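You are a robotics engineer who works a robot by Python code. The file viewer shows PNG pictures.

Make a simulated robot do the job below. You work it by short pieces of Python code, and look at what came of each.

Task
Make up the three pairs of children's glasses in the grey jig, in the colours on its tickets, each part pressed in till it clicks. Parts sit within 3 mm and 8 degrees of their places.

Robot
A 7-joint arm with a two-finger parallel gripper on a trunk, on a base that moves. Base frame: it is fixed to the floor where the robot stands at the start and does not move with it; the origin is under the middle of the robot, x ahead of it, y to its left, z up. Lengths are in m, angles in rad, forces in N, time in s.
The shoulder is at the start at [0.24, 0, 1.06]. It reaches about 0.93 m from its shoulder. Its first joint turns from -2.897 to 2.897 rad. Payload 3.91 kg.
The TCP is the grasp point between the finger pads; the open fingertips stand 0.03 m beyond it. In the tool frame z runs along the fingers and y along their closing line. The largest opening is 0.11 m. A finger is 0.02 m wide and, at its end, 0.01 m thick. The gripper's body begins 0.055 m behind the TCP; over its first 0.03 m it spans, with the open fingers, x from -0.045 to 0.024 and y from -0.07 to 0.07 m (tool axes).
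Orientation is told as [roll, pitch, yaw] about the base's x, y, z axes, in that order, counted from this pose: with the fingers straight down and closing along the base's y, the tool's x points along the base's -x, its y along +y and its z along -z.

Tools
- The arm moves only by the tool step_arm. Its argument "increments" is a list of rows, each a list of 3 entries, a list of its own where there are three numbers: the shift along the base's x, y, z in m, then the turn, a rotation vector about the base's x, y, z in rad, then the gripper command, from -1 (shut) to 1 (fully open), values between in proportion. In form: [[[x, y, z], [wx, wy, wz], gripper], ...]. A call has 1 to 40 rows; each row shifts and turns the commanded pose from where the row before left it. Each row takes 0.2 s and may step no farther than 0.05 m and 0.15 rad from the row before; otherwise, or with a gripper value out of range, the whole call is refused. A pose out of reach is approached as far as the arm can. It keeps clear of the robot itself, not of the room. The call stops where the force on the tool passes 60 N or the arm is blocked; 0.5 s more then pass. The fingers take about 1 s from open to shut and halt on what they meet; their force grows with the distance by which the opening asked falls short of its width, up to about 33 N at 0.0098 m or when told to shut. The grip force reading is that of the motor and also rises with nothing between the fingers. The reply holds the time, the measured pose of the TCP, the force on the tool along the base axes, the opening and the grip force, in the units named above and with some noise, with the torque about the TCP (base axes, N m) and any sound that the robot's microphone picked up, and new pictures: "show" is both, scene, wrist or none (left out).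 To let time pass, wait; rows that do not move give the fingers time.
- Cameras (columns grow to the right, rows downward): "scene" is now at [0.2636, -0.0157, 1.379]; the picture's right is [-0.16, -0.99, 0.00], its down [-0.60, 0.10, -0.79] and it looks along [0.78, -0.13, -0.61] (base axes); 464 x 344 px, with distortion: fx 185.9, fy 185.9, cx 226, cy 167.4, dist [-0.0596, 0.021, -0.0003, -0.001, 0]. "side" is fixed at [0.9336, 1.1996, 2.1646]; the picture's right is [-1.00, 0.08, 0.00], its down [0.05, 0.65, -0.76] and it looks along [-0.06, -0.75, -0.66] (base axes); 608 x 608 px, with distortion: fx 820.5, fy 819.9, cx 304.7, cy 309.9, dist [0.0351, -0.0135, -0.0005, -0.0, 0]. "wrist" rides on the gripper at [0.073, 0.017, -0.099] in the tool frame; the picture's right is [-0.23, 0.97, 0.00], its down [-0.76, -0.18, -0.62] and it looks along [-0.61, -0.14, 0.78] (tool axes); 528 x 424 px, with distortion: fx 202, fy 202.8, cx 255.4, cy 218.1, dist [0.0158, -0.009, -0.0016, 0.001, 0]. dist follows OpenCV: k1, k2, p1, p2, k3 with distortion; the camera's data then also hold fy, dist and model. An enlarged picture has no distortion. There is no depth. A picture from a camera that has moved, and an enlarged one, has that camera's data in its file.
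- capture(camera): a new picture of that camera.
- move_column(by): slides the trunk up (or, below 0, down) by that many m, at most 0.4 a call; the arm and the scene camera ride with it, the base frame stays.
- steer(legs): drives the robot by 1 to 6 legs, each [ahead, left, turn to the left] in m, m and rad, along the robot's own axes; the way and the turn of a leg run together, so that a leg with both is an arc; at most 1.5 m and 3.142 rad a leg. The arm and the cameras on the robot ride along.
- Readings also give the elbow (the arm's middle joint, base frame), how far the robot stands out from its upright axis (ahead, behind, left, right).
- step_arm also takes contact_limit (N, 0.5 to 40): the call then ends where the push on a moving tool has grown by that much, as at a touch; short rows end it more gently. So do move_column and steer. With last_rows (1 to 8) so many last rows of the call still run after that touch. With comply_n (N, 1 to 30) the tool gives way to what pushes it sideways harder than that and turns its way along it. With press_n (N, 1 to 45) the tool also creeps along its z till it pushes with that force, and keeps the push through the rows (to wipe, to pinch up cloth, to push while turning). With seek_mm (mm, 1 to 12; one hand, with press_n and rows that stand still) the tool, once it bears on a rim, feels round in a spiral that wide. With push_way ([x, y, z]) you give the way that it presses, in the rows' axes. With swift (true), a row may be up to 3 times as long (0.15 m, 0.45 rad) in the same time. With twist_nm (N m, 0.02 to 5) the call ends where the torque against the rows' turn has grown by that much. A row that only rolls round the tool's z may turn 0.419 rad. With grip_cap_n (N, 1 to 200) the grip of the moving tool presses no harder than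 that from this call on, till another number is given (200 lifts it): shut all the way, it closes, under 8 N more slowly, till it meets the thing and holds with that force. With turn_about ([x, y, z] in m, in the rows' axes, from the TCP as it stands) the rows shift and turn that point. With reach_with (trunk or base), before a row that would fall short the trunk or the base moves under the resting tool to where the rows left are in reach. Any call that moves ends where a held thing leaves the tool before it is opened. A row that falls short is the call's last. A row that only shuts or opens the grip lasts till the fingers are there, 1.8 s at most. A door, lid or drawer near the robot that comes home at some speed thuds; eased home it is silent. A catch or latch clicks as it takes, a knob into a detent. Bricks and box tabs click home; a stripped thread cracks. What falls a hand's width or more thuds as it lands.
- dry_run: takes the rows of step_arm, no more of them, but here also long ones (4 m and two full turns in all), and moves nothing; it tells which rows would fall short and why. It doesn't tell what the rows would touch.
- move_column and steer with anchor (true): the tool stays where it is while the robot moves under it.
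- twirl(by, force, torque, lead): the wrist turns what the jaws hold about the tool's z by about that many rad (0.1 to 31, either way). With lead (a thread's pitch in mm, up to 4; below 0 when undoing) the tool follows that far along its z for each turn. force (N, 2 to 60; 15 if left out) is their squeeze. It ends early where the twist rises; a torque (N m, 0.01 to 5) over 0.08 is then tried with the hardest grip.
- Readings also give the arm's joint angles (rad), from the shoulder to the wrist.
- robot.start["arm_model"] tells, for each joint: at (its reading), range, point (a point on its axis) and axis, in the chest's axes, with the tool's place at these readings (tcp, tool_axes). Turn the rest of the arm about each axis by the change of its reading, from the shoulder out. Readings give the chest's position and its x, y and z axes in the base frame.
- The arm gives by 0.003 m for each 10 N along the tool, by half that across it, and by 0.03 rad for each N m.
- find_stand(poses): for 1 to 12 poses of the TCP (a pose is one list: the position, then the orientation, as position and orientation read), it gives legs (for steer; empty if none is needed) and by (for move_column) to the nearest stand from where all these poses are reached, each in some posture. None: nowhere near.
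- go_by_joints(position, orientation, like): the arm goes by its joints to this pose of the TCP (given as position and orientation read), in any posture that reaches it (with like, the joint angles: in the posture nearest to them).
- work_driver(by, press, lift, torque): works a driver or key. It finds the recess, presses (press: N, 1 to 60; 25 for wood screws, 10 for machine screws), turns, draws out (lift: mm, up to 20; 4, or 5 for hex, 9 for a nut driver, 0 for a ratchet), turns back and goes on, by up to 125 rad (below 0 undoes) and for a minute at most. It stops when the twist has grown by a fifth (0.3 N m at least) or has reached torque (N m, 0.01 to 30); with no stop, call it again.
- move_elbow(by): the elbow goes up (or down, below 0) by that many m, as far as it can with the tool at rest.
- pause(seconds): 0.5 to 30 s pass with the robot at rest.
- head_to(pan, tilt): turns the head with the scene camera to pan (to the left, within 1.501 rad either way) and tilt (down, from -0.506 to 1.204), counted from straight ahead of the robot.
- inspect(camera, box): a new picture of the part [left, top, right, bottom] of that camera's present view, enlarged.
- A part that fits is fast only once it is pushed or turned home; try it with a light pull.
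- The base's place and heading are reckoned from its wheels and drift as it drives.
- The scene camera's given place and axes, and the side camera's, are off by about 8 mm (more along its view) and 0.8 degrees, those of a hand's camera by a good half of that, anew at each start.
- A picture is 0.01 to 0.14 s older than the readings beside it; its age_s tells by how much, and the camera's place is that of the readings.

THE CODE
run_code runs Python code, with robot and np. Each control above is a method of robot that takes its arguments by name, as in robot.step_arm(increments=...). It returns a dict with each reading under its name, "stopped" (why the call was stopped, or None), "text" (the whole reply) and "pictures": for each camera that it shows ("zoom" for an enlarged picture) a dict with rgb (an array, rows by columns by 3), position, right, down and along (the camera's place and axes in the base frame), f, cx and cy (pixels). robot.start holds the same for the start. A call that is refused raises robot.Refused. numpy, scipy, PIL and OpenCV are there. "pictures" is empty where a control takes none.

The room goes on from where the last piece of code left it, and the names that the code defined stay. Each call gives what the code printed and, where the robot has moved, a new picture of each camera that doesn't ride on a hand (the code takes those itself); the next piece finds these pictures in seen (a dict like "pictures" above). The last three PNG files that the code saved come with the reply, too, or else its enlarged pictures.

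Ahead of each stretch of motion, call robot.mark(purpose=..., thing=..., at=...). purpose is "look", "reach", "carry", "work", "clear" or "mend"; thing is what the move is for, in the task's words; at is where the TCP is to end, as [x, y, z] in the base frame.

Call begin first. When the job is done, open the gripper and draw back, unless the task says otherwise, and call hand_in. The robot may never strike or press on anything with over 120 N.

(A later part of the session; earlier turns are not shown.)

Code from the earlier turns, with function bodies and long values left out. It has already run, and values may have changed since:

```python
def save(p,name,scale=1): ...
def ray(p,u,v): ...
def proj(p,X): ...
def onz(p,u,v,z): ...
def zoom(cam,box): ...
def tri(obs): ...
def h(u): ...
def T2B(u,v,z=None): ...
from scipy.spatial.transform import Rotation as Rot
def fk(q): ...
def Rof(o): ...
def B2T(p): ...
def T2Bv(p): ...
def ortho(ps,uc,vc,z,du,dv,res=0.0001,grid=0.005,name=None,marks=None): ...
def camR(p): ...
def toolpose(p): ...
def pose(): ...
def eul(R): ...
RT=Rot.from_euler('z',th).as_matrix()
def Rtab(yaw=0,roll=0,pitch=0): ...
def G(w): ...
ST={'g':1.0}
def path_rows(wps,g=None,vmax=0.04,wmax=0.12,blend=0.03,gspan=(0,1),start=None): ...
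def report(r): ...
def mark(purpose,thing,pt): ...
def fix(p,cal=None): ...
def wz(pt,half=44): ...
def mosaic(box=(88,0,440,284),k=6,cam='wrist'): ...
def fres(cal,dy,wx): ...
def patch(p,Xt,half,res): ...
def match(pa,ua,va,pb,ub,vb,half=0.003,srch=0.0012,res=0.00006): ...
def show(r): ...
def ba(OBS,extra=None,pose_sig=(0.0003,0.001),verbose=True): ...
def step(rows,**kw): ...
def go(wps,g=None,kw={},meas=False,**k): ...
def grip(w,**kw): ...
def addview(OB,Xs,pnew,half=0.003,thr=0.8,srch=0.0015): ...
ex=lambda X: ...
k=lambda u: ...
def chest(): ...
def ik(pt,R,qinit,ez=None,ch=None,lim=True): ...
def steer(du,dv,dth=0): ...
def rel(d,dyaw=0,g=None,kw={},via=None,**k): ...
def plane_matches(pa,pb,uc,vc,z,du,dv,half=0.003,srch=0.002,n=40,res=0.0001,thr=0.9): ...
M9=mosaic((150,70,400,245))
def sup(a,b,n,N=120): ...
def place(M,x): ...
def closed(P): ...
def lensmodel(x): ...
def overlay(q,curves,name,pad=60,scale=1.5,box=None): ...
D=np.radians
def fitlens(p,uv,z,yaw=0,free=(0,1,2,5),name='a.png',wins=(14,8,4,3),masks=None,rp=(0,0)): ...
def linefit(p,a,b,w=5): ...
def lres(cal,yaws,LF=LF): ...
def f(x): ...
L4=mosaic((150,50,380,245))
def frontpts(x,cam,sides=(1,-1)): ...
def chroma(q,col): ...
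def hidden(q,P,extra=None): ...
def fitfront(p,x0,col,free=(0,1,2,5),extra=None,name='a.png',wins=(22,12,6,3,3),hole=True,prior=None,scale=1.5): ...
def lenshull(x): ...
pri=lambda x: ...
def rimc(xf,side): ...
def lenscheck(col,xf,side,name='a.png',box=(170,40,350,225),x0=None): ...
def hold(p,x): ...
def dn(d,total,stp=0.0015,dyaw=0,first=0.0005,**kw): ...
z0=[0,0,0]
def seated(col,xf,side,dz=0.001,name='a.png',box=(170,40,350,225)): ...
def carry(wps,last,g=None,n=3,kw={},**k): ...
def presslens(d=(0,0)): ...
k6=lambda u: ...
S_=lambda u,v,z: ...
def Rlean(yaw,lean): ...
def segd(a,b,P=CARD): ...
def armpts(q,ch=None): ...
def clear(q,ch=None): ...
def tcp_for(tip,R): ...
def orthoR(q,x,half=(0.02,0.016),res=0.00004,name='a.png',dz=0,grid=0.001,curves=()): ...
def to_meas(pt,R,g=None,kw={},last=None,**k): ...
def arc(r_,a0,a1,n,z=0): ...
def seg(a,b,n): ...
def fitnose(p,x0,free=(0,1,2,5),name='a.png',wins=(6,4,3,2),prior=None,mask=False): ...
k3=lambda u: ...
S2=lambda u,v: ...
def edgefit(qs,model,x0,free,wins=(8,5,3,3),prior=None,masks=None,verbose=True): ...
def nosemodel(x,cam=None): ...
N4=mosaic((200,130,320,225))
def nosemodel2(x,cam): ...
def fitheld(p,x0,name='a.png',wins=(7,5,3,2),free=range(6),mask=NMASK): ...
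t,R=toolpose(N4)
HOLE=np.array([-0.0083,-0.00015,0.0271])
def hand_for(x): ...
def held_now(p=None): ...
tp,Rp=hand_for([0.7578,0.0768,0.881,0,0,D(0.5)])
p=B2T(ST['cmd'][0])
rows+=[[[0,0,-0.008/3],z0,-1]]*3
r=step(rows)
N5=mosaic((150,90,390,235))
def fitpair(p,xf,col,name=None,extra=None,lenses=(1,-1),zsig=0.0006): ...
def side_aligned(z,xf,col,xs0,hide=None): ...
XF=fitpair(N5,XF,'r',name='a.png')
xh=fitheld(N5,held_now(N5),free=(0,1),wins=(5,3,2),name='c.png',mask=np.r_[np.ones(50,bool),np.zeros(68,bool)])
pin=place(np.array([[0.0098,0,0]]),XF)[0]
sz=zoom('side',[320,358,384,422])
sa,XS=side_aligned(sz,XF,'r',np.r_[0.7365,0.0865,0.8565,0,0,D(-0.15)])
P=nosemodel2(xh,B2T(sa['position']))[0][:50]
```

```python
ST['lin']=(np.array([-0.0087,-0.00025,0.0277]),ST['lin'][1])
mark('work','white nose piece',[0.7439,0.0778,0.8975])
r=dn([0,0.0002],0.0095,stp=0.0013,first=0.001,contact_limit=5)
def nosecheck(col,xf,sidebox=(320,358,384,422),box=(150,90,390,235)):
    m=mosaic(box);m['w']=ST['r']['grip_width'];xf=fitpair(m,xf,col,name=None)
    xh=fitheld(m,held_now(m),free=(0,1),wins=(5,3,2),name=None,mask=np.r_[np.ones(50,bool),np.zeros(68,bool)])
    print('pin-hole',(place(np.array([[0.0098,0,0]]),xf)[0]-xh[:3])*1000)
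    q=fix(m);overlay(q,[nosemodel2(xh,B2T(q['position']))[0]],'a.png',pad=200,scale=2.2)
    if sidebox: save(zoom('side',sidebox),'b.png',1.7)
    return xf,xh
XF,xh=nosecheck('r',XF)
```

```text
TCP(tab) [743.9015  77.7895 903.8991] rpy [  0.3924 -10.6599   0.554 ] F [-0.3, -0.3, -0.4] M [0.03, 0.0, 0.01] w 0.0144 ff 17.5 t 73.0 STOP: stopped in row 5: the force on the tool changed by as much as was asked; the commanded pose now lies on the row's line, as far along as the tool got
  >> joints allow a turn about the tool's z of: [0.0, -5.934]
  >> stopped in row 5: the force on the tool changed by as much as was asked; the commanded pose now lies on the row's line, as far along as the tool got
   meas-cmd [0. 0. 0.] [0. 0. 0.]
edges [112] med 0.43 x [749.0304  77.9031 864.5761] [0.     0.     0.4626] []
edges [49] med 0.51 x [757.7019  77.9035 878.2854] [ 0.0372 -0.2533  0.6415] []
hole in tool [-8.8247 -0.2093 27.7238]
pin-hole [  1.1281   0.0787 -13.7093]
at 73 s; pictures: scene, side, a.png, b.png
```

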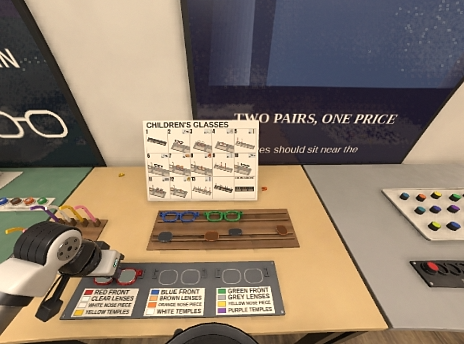

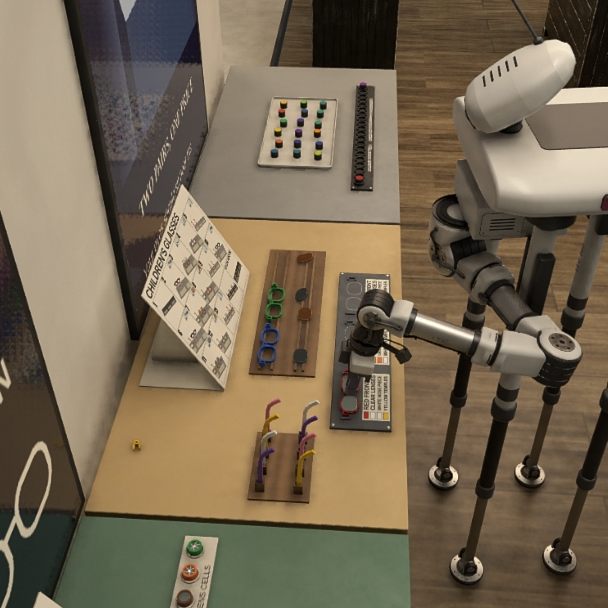

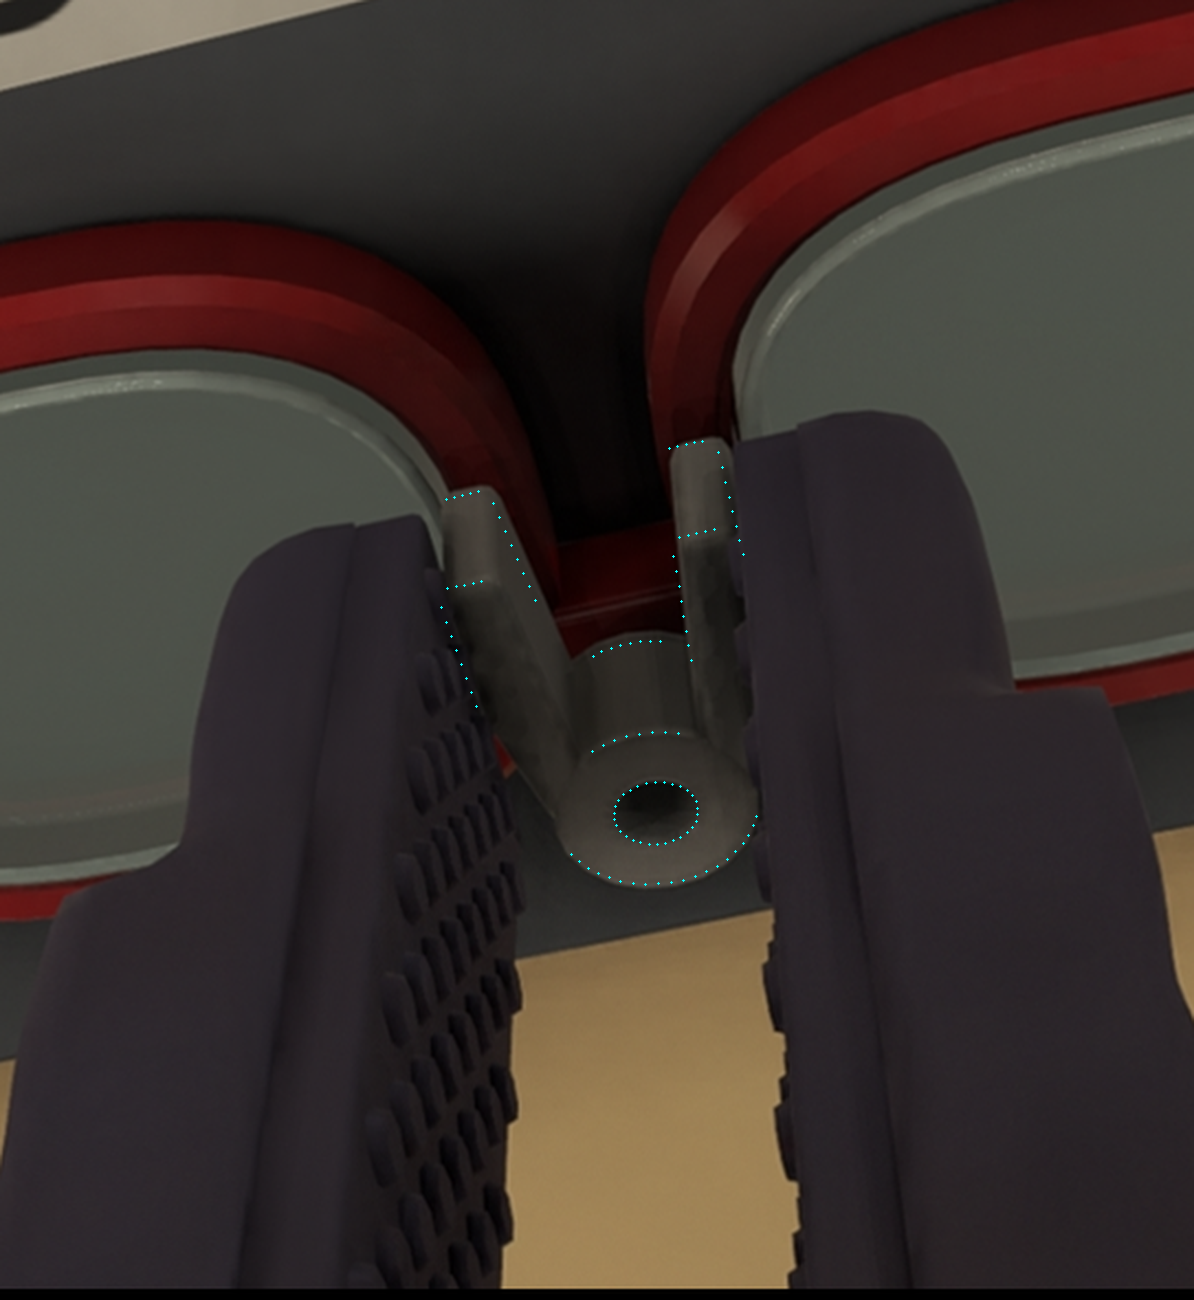

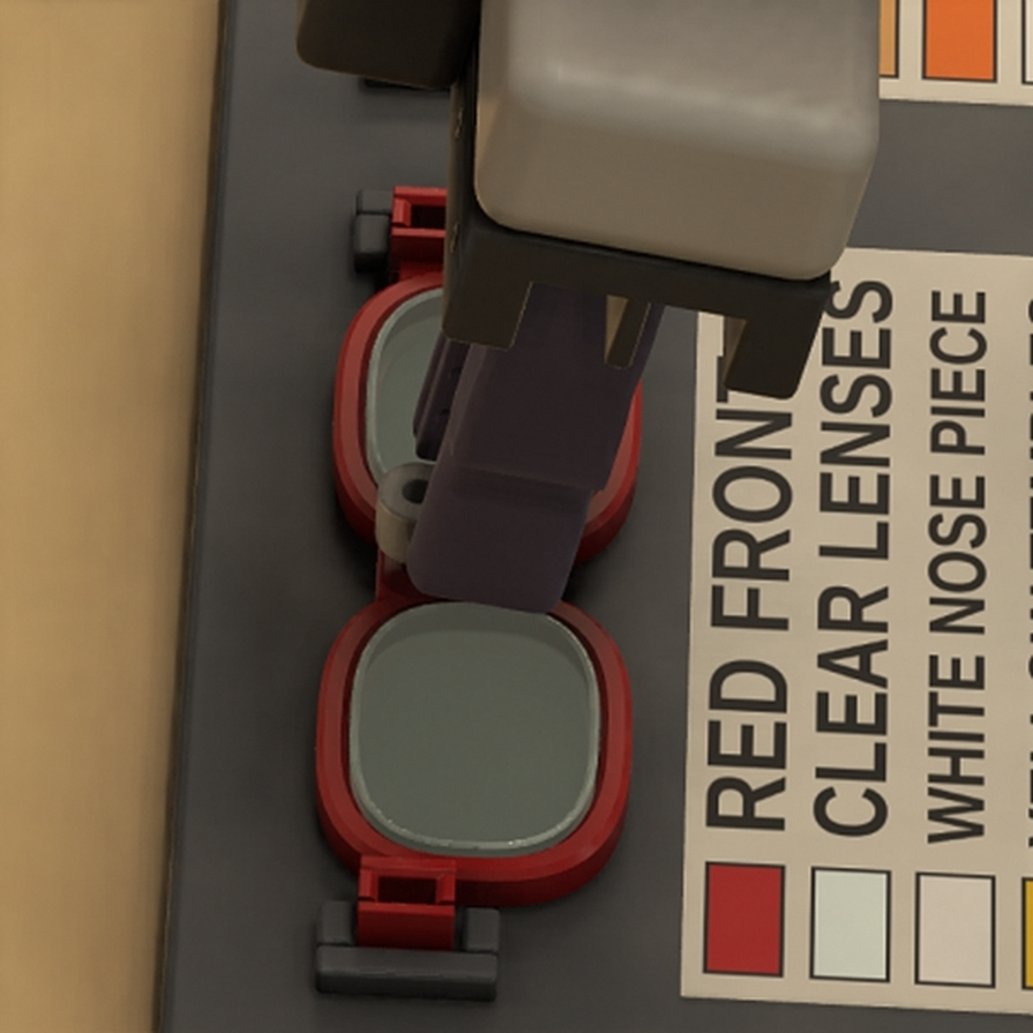

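```python
r=step([[T2Bv([0.0012,0.0001,0.0004]).tolist(),z0,-1]])
XF,xh=nosecheck('r',XF)
```

```text
TCP(tab) [744.3904  78.0911 903.9448] rpy [  0.3092 -10.5466   0.5853] F [0.3, -0.3, 0.8] M [0.01, 0.02, -0.03] w 0.0143 ff 17.0 t 73.6 STOP: None
  >> joints allow a turn about the tool's z of: [0.0, -5.934]
   meas-cmd [-0.7111  0.2015 -0.3543] [-0.0829  0.1124  0.016 ]
edges [111] med 0.26 x [748.4425  78.0714 864.5836] [0.     0.     0.4633] []
edges [49] med 0.48 x [758.1327  78.1725 878.3042] [-0.0444 -0.1399  0.6577] []
hole in tool [-8.8171 -0.2085 27.722 ]
pin-hole [  0.1095  -0.0219 -13.7206]
at 74 s; pictures: scene, side, a.png, b.png
```

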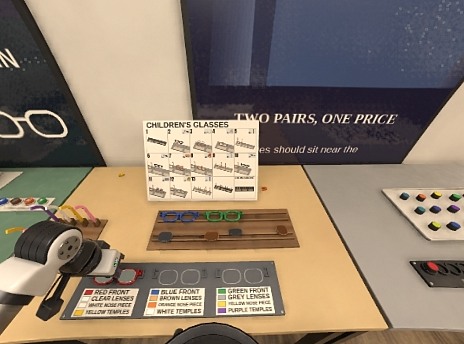

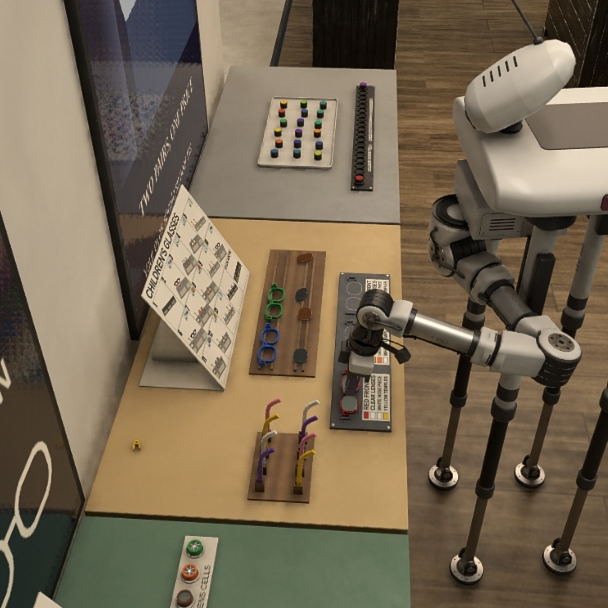

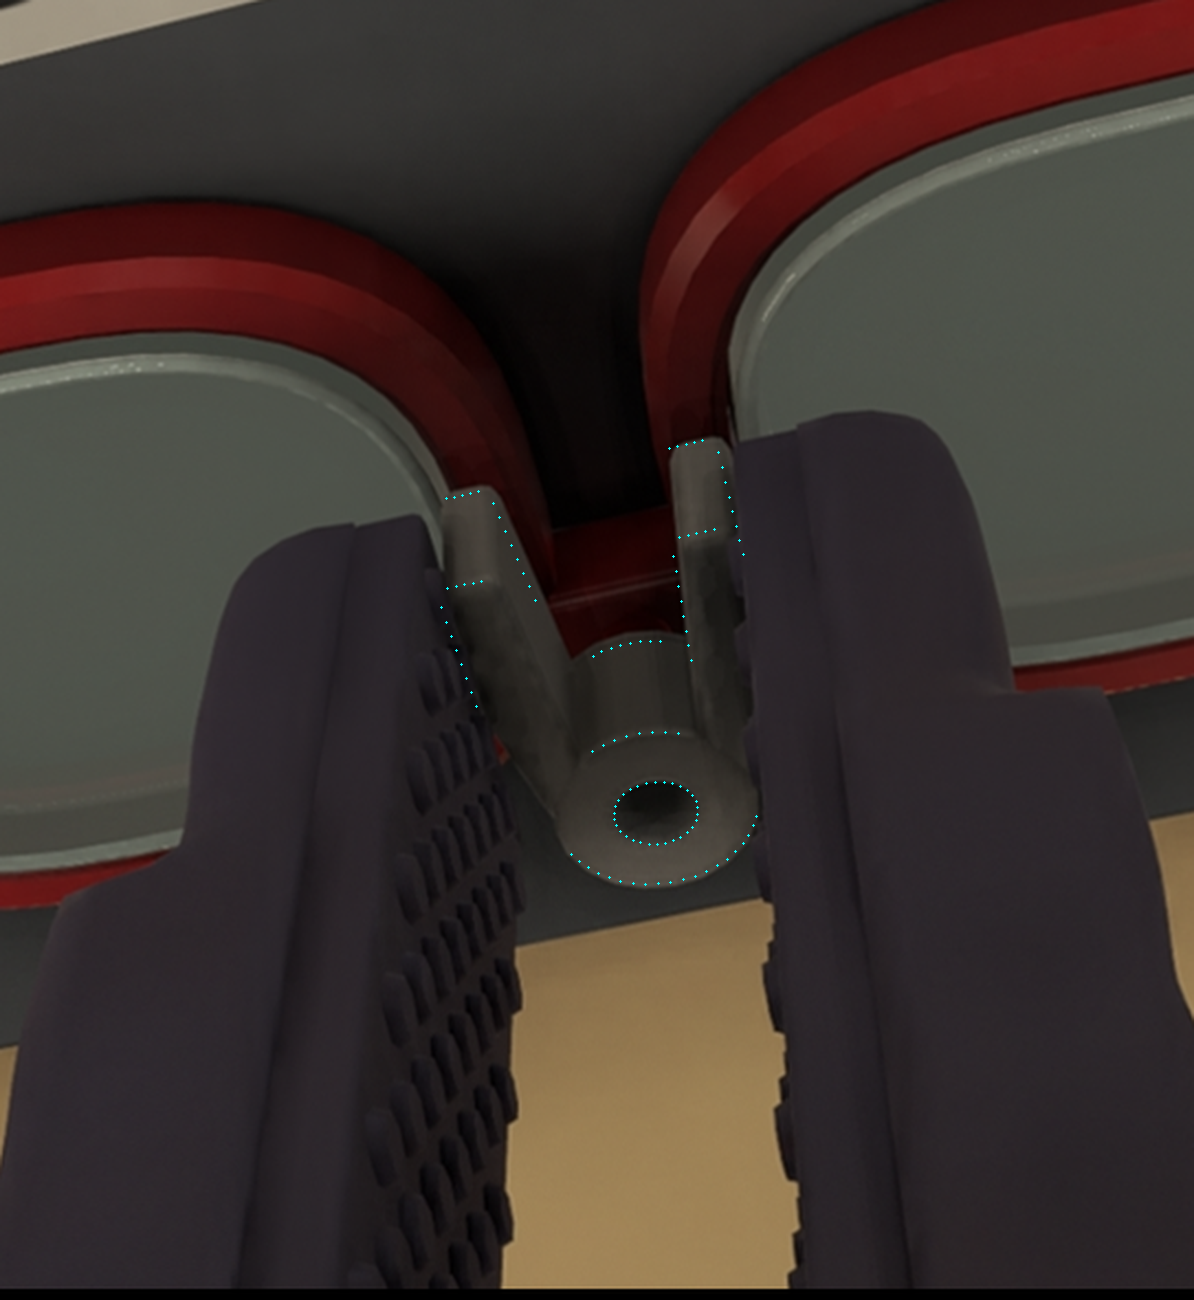

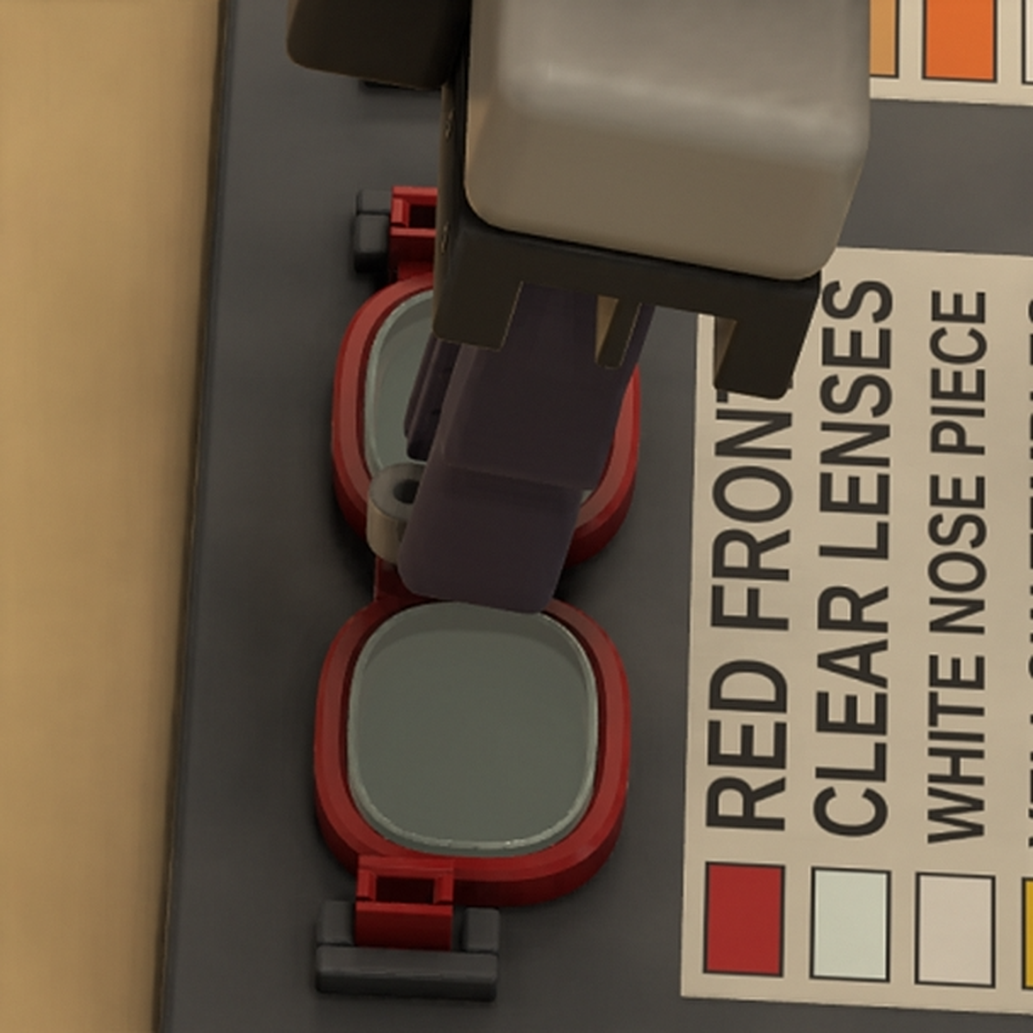

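```python
r=dn([0,0],0.010,stp=0.0013,first=0.001,contact_limit=8)
XF,xh=nosecheck('r',XF)
```

```text
TCP(tab) [744.2184  78.3197 899.2986] rpy [  0.4859 -10.6763   0.6346] F [-0.4, 0.5, 2.4] M [0.0, 0.02, 0.01] w 0.0143 ff 17.5 t 75.7 STOP: stopped in row 8: the force on the tool changed by as much as was asked; the commanded pose now lies on the row's line, as far along as the tool got
  >> joints allow a turn about the tool's z of: [0.0, -5.934]
  >> stopped in row 8: the force on the tool changed by as much as was asked; the commanded pose now lies on the row's line, as far along as the tool got
   meas-cmd [0. 0. 0.] [0. 0. 0.]
edges [113] med 0.47 x [747.9533  78.5606 864.0668] [0.     0.     0.4853] []
edges [14] med 0.41 x [758.4403  78.5816 873.6888] [ 0.1291 -0.2698  0.7389] []
hole in tool [-9.2333 -0.1314 27.8016]
pin-hole [-0.6874  0.062  -9.622 ]
at 76 s; pictures: scene, side, a.png, b.png
```

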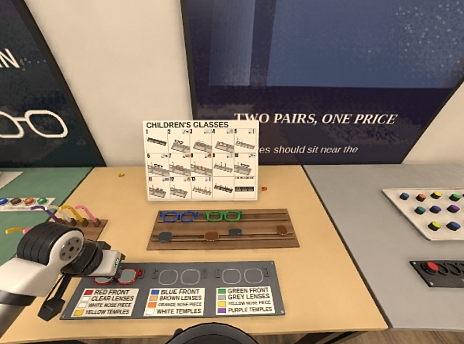

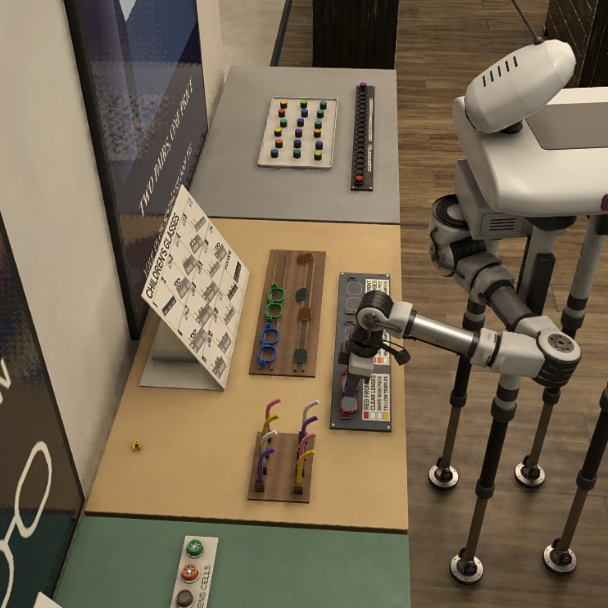

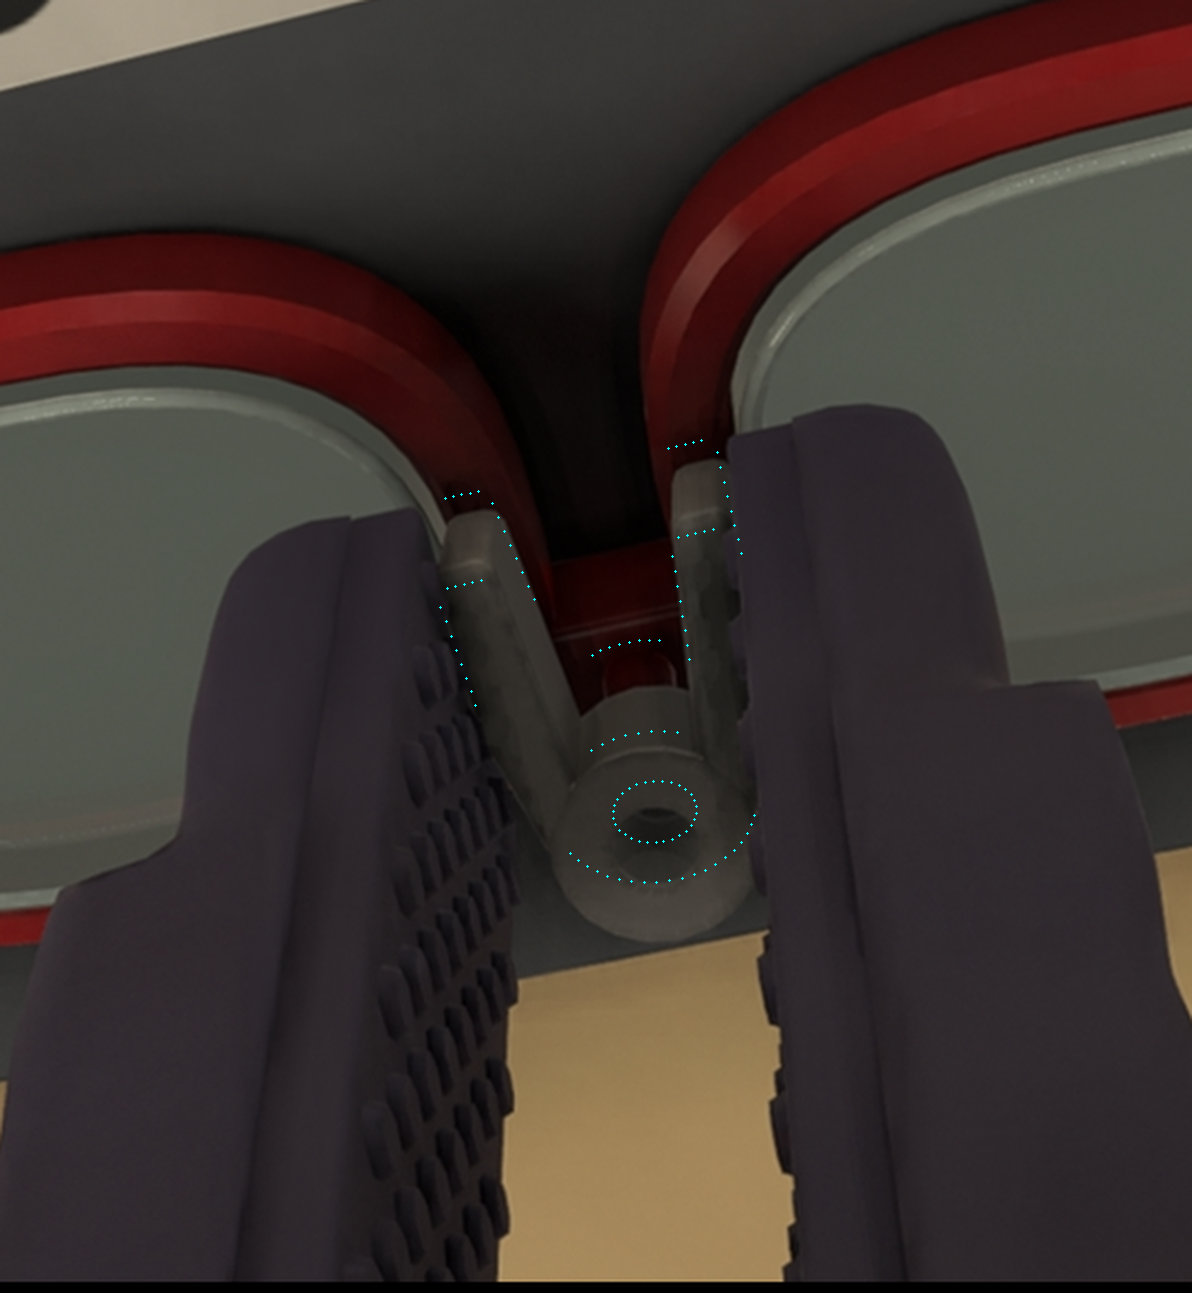

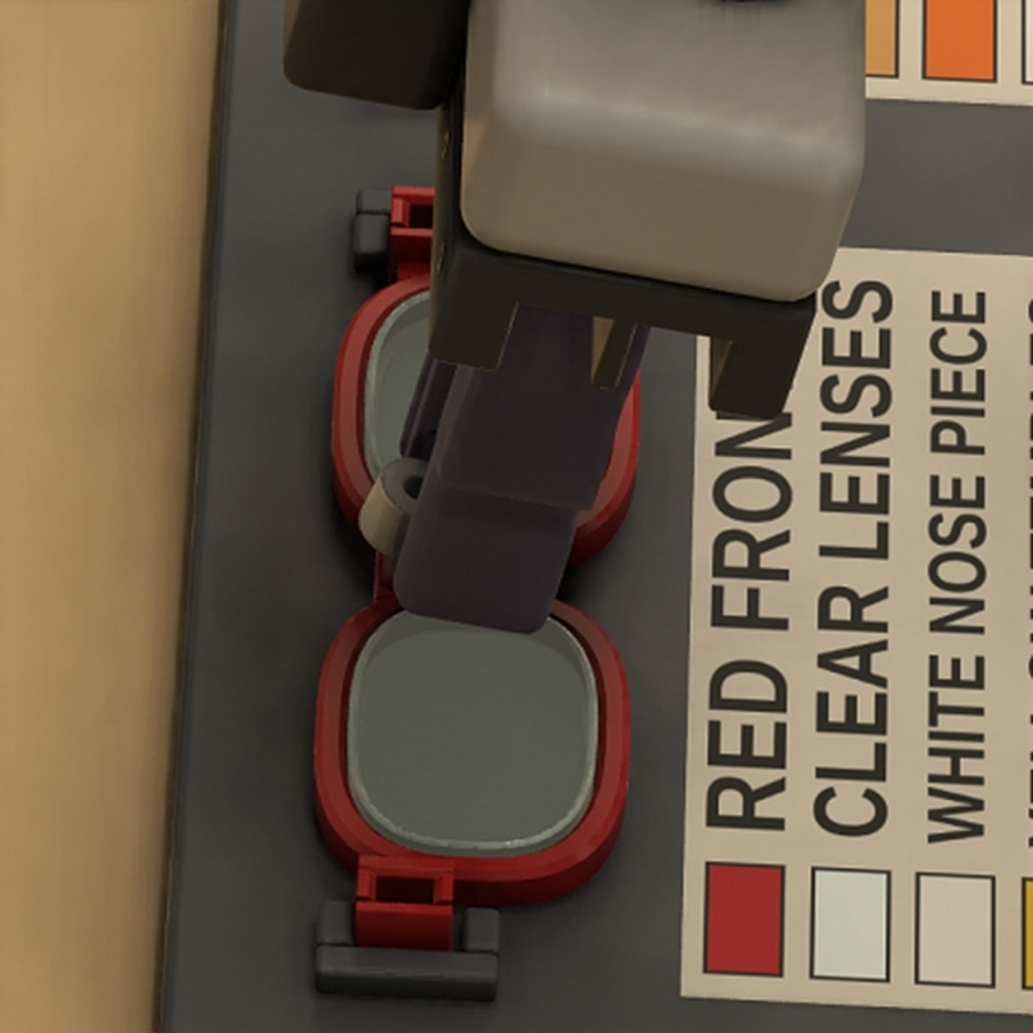

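```python
N6=mosaic((150,90,390,235));N6['w']=0.0143;XF=fitpair(N6,XF,'r',name=None)
x0=held_now(N6);x0[4]=D(-20);x0[2]+=0.004;x0[0]-=0.002
xh=fitheld(N6,x0,free=(0,1),wins=(20,12,6),name=None,mask=np.r_[np.ones(50,bool),np.zeros(68,bool)])
xh=fitheld(N6,xh,wins=(10,7,5,3,2),name='a.png')
print('in front frame',(Rot.from_euler('z',-XF[5]).apply(xh[:3]-XF[:3]))*1000)
x9=fitfront(M9,np.r_[0.7475,0.0774,0.864,0,0,0.0085],'r',name=None);x4=fitfront(L4,np.r_[0.7486,0.07766,0.864,0,0,0.0097],'r',name=None,extra=lenshull(np.r_[0.7457,0.10925,0.8809,0,0,0]))
for p,x_,n_ in ((M9,x9,'b.png'),(L4,x4,'c.png')):
    orthoR(fix(p),np.r_[place(np.array([[0.0098,0,0]]),x_)[0],0,0,x_[5]],half=(0.009,0.009),res=0.000025,name=n_);print(Rot.from_euler('z',-x_[5]).apply(B2T(fix(p)['position'])-place(np.array([[0.0098,0,0]]),x_)[0])*1000)
```

```text
edges [113] med 0.48 x [747.9463  78.558  864.0745] [0.     0.     0.4871] []
edges [45] med 0.98 x [757.1177  78.6062 877.6888] [  0.1291 -20.       0.7389] []
hole in tool [-8.675  -0.0568 23.6263]
edges [78] med 0.41 x [757.0954  78.6582 877.6337] [  2.3452 -18.4117   1.2773] []
hole in tool [-8.6434 -0.0049 23.6769]
in front frame [ 9.1496  0.0224 13.5592]
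edges [184] med 0.48 x [747.757   77.3828 864.0829] [0.     0.     0.4907] []
edges [179] med 0.25 x [748.6056  77.665  863.9778] [0.     0.     0.5513] []
[-75.852   14.1214 116.5198]
[-28.1688 -35.2537 136.0372]
at 76 s; pictures: a.png, b.png, c.png
```

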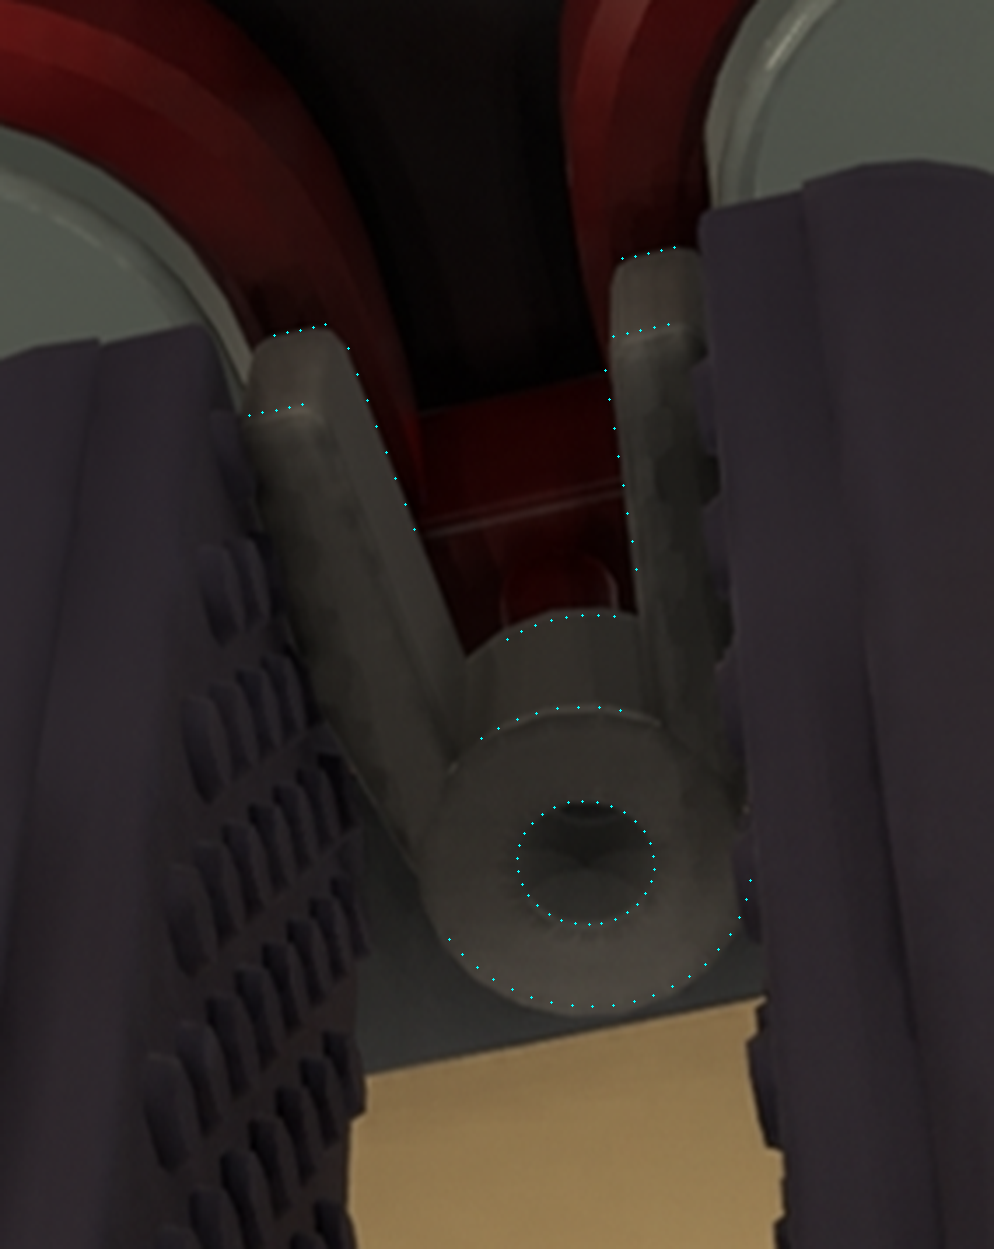

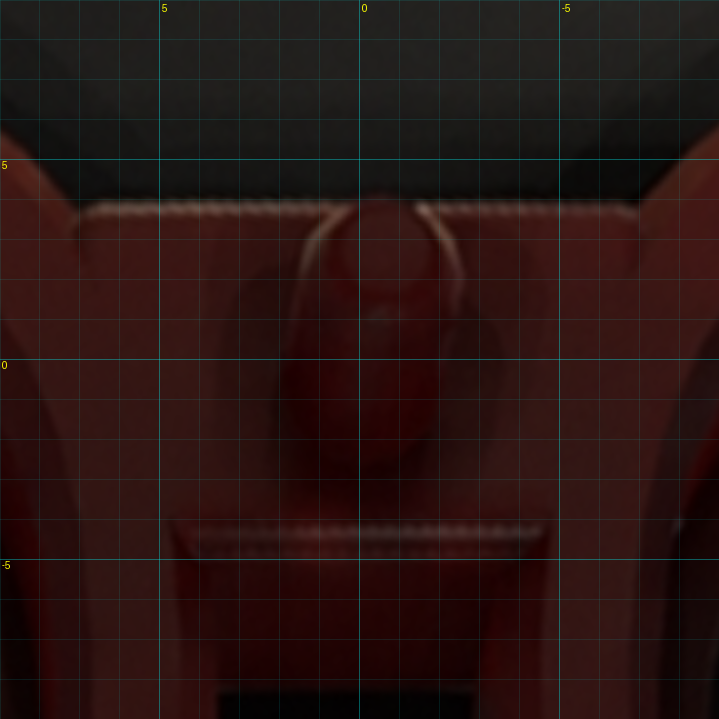

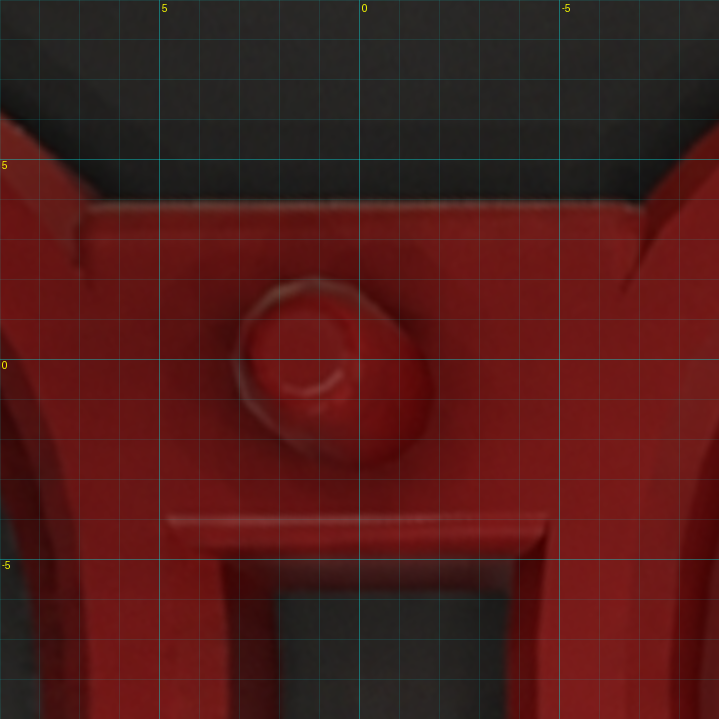

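```python
PIN=np.array([[0.0089,0,0]])
xh2=xh.copy();xh2[:3]+=[-0.0005,0.0001,0.0005];xh2[3]=0;xh2[5]=D(0.7)
hold(N6,xh2)
pin=place(PIN,XF)[0]
tp,Rp=hand_for(np.r_[pin+[0,0,0.0162],0,0,XF[5]]);print(tp*1000)
mark('mend','white nose piece',tp)
p=B2T(ST['cmd'][0])
rows=[[[0,0,0.005],z0,-1]]+path_rows([(T2Bv(tp+[0,0,0.004]),Rp)],start=(T2Bv(p+[0,0,0.005]),ST['cmd'][1]),wmax=0.08)+[[[0,0,-0.002],z0,-1]]*2
print(robot.dry_run(increments=rows)['text'])
r=step(rows,grip_cap_n=32)
def nosecheck(col,xf,xs0=None,sidebox=(320,358,384,422),box=(150,90,390,235),free=(0,1,4)):
    global XS
    m=mosaic(box);m['w']=ST['r']['grip_width'];xf=fitpair(m,xf,col,name=None)
    xh=fitheld(m,held_now(m),free=(0,1),wins=(9,5,3),name=None,mask=np.r_[np.ones(50,bool),np.zeros(68,bool)])
    xh=fitheld(m,xh,free=free,wins=(7,4,3,2),name=None)
    bot=place(np.array([[0,0,-0.008]]),xh)[0];d=place(PIN,xf)[0]-bot
    print('pin-hole bottom',d*1000,'tilt',np.degrees(xh[3:5]),'dyaw',np.degrees(xf[5]-xh[5]))
    q=fix(m);overlay(q,[nosemodel2(xh,B2T(q['position']))[0]],'a.png',pad=150,scale=2.4)
    if sidebox:
        sa,XS=side_aligned(zoom('side',sidebox),xf,col,XS if xs0 is None else xs0)
        cs=[place(arc(0.00222,0,350,16)[0],xh),place(arc(0.00538,-90,90,14)[0],xh),place(arc(0.00538,0,90,8,-0.008)[0],xh),place(seg([5.38,0,0],[5.38,0,-8],5)[0],xh)]
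        overlay(sa,cs,'b.png',pad=70,scale=6)
    return xf,xh,d
XF,xh,d=nosecheck('r',XF)
```

```text
[751.7858  78.3034 904.2666]
every row is in reach
TCP(tab) [752.6091  77.0073 903.3553] rpy [0.5291 7.9964 0.2235] F [-0.3, 0.3, -0.1] M [0.0, -0.01, -0.02] w 0.0136 ff 33.0 t 78.1 STOP: None
  >> joints allow a turn about the tool's z of: [0.175, -2.967]
   meas-cmd [ 0.8233 -1.2961 -0.9114] [ 0.0619  0.2614 -0.2075]
edges [111] med 0.24 x [749.1743  77.6358 864.2106] [0.     0.     0.5176] []
edges [49] med 0.95 x [757.6793  77.2328 879.3406] [0.0637 0.2609 0.2797] []
hole in tool [-8.3624 -0.0074 23.0766]
edges [77] med 0.66 x [757.673   77.2158 879.3406] [ 0.0637 -0.4486  0.2797] []
hole in tool [-8.3561 -0.0243 23.0774]
pin-hole bottom [ 0.3384  0.4912 -7.1303] tilt [ 0.0637 -0.4486] dyaw 0.23792955858487336
edges [135] med 0.83 x [737.4216  85.9925 856.5   ] [ 0.      0.     -0.2098] []
at 78 s; pictures: scene, side, a.png, b.png
```

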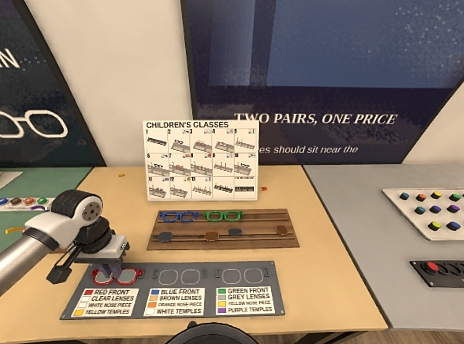

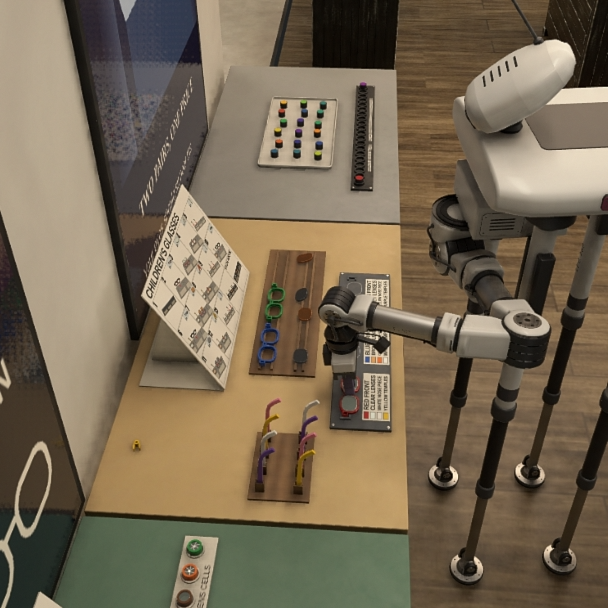

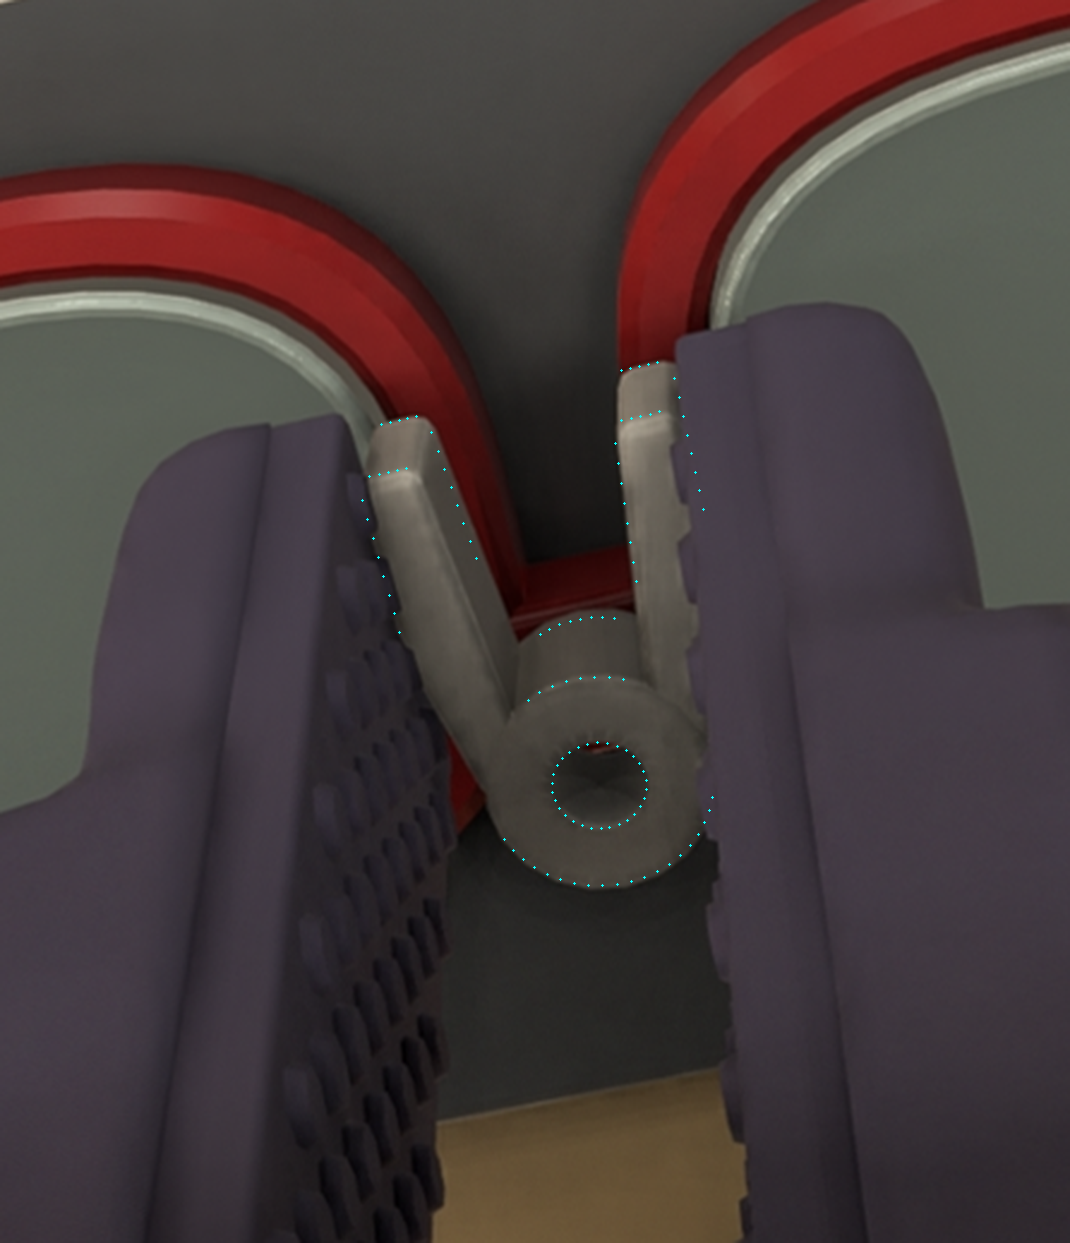

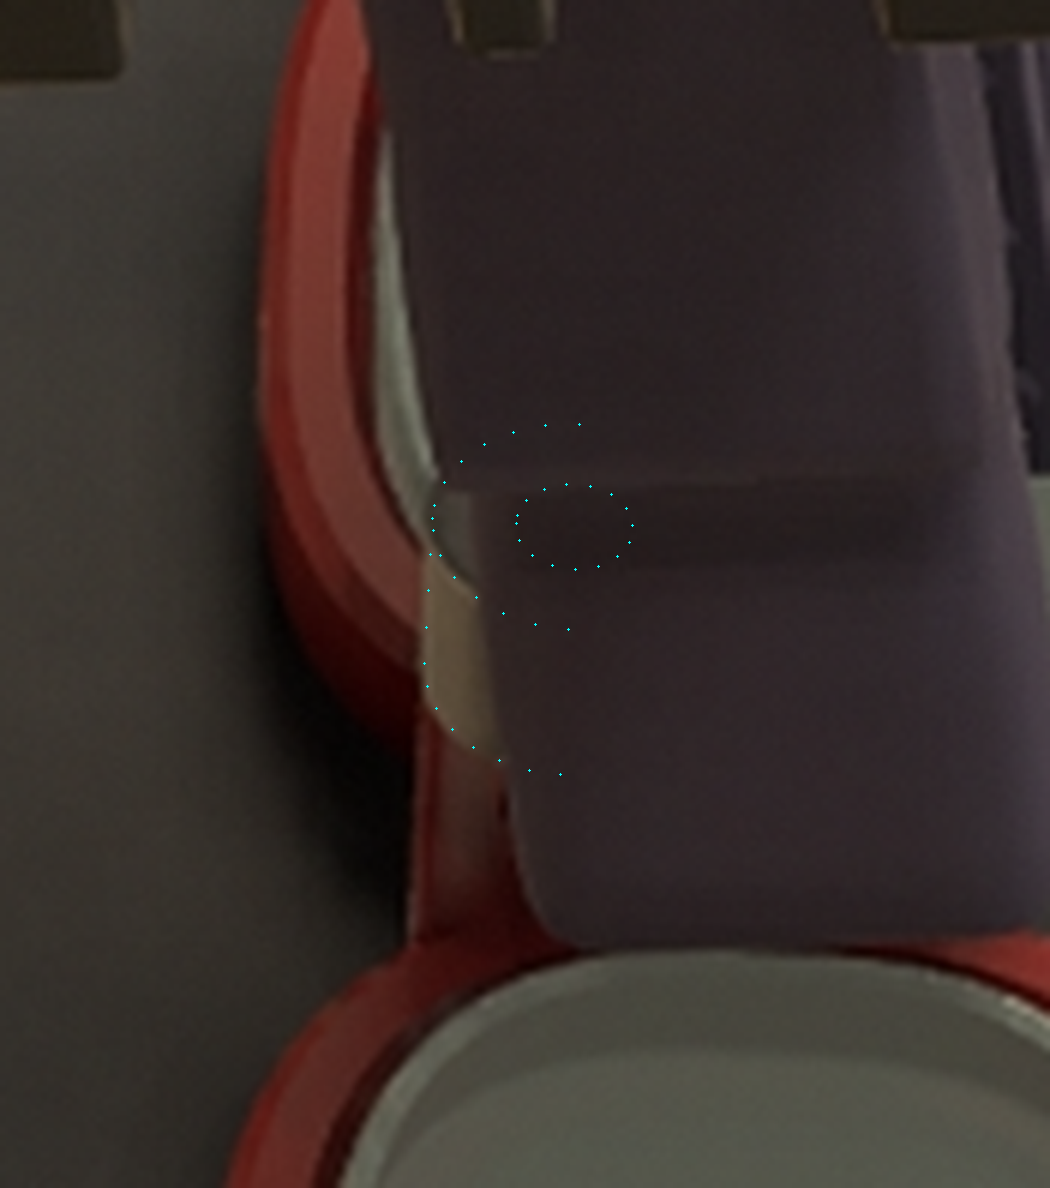

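```python
mark('work','white nose piece',[0.7528,0.0775,0.897])
r=dn([0.0002,0.0005],0.0045,stp=0.001,first=0.0005,contact_limit=3.5)
XF,xh,d=nosecheck('r',XF)
```

```text
TCP(tab) [752.9484  78.185  897.8836] rpy [0.5529 7.9622 0.3105] F [-0.6, 0.9, 0.1] M [-0.04, -0.02, 0.01] w 0.0136 ff 32.8 t 79.4 STOP: None
  >> joints allow a turn about the tool's z of: [0.175, -3.142]
   meas-cmd [ 0.9626 -0.6184 -1.883 ] [ 0.0855  0.2273 -0.1237]
edges [114] med 0.24 x [748.8245  78.3298 863.4598] [0.     0.     0.5809] []
edges [48] med 1.0 x [758.0078  78.4409 873.8721] [0.0872 0.2266 0.3635] []
hole in tool [-8.338   0.0058 23.0802]
edges [78] med 0.59 x [758.0366  78.4169 873.8721] [ 0.0872 -0.5953  0.3635] []
hole in tool [-8.3664 -0.0183 23.076 ]
pin-hole bottom [-0.3956 -0.0096 -2.4127] tilt [ 0.0872 -0.5953] dyaw 0.21732659801428808
edges [133] med 0.65 x [737.3975  85.9531 856.5   ] [ 0.      0.     -0.2332] []
at 79 s; pictures: scene, side, a.png, b.png
```

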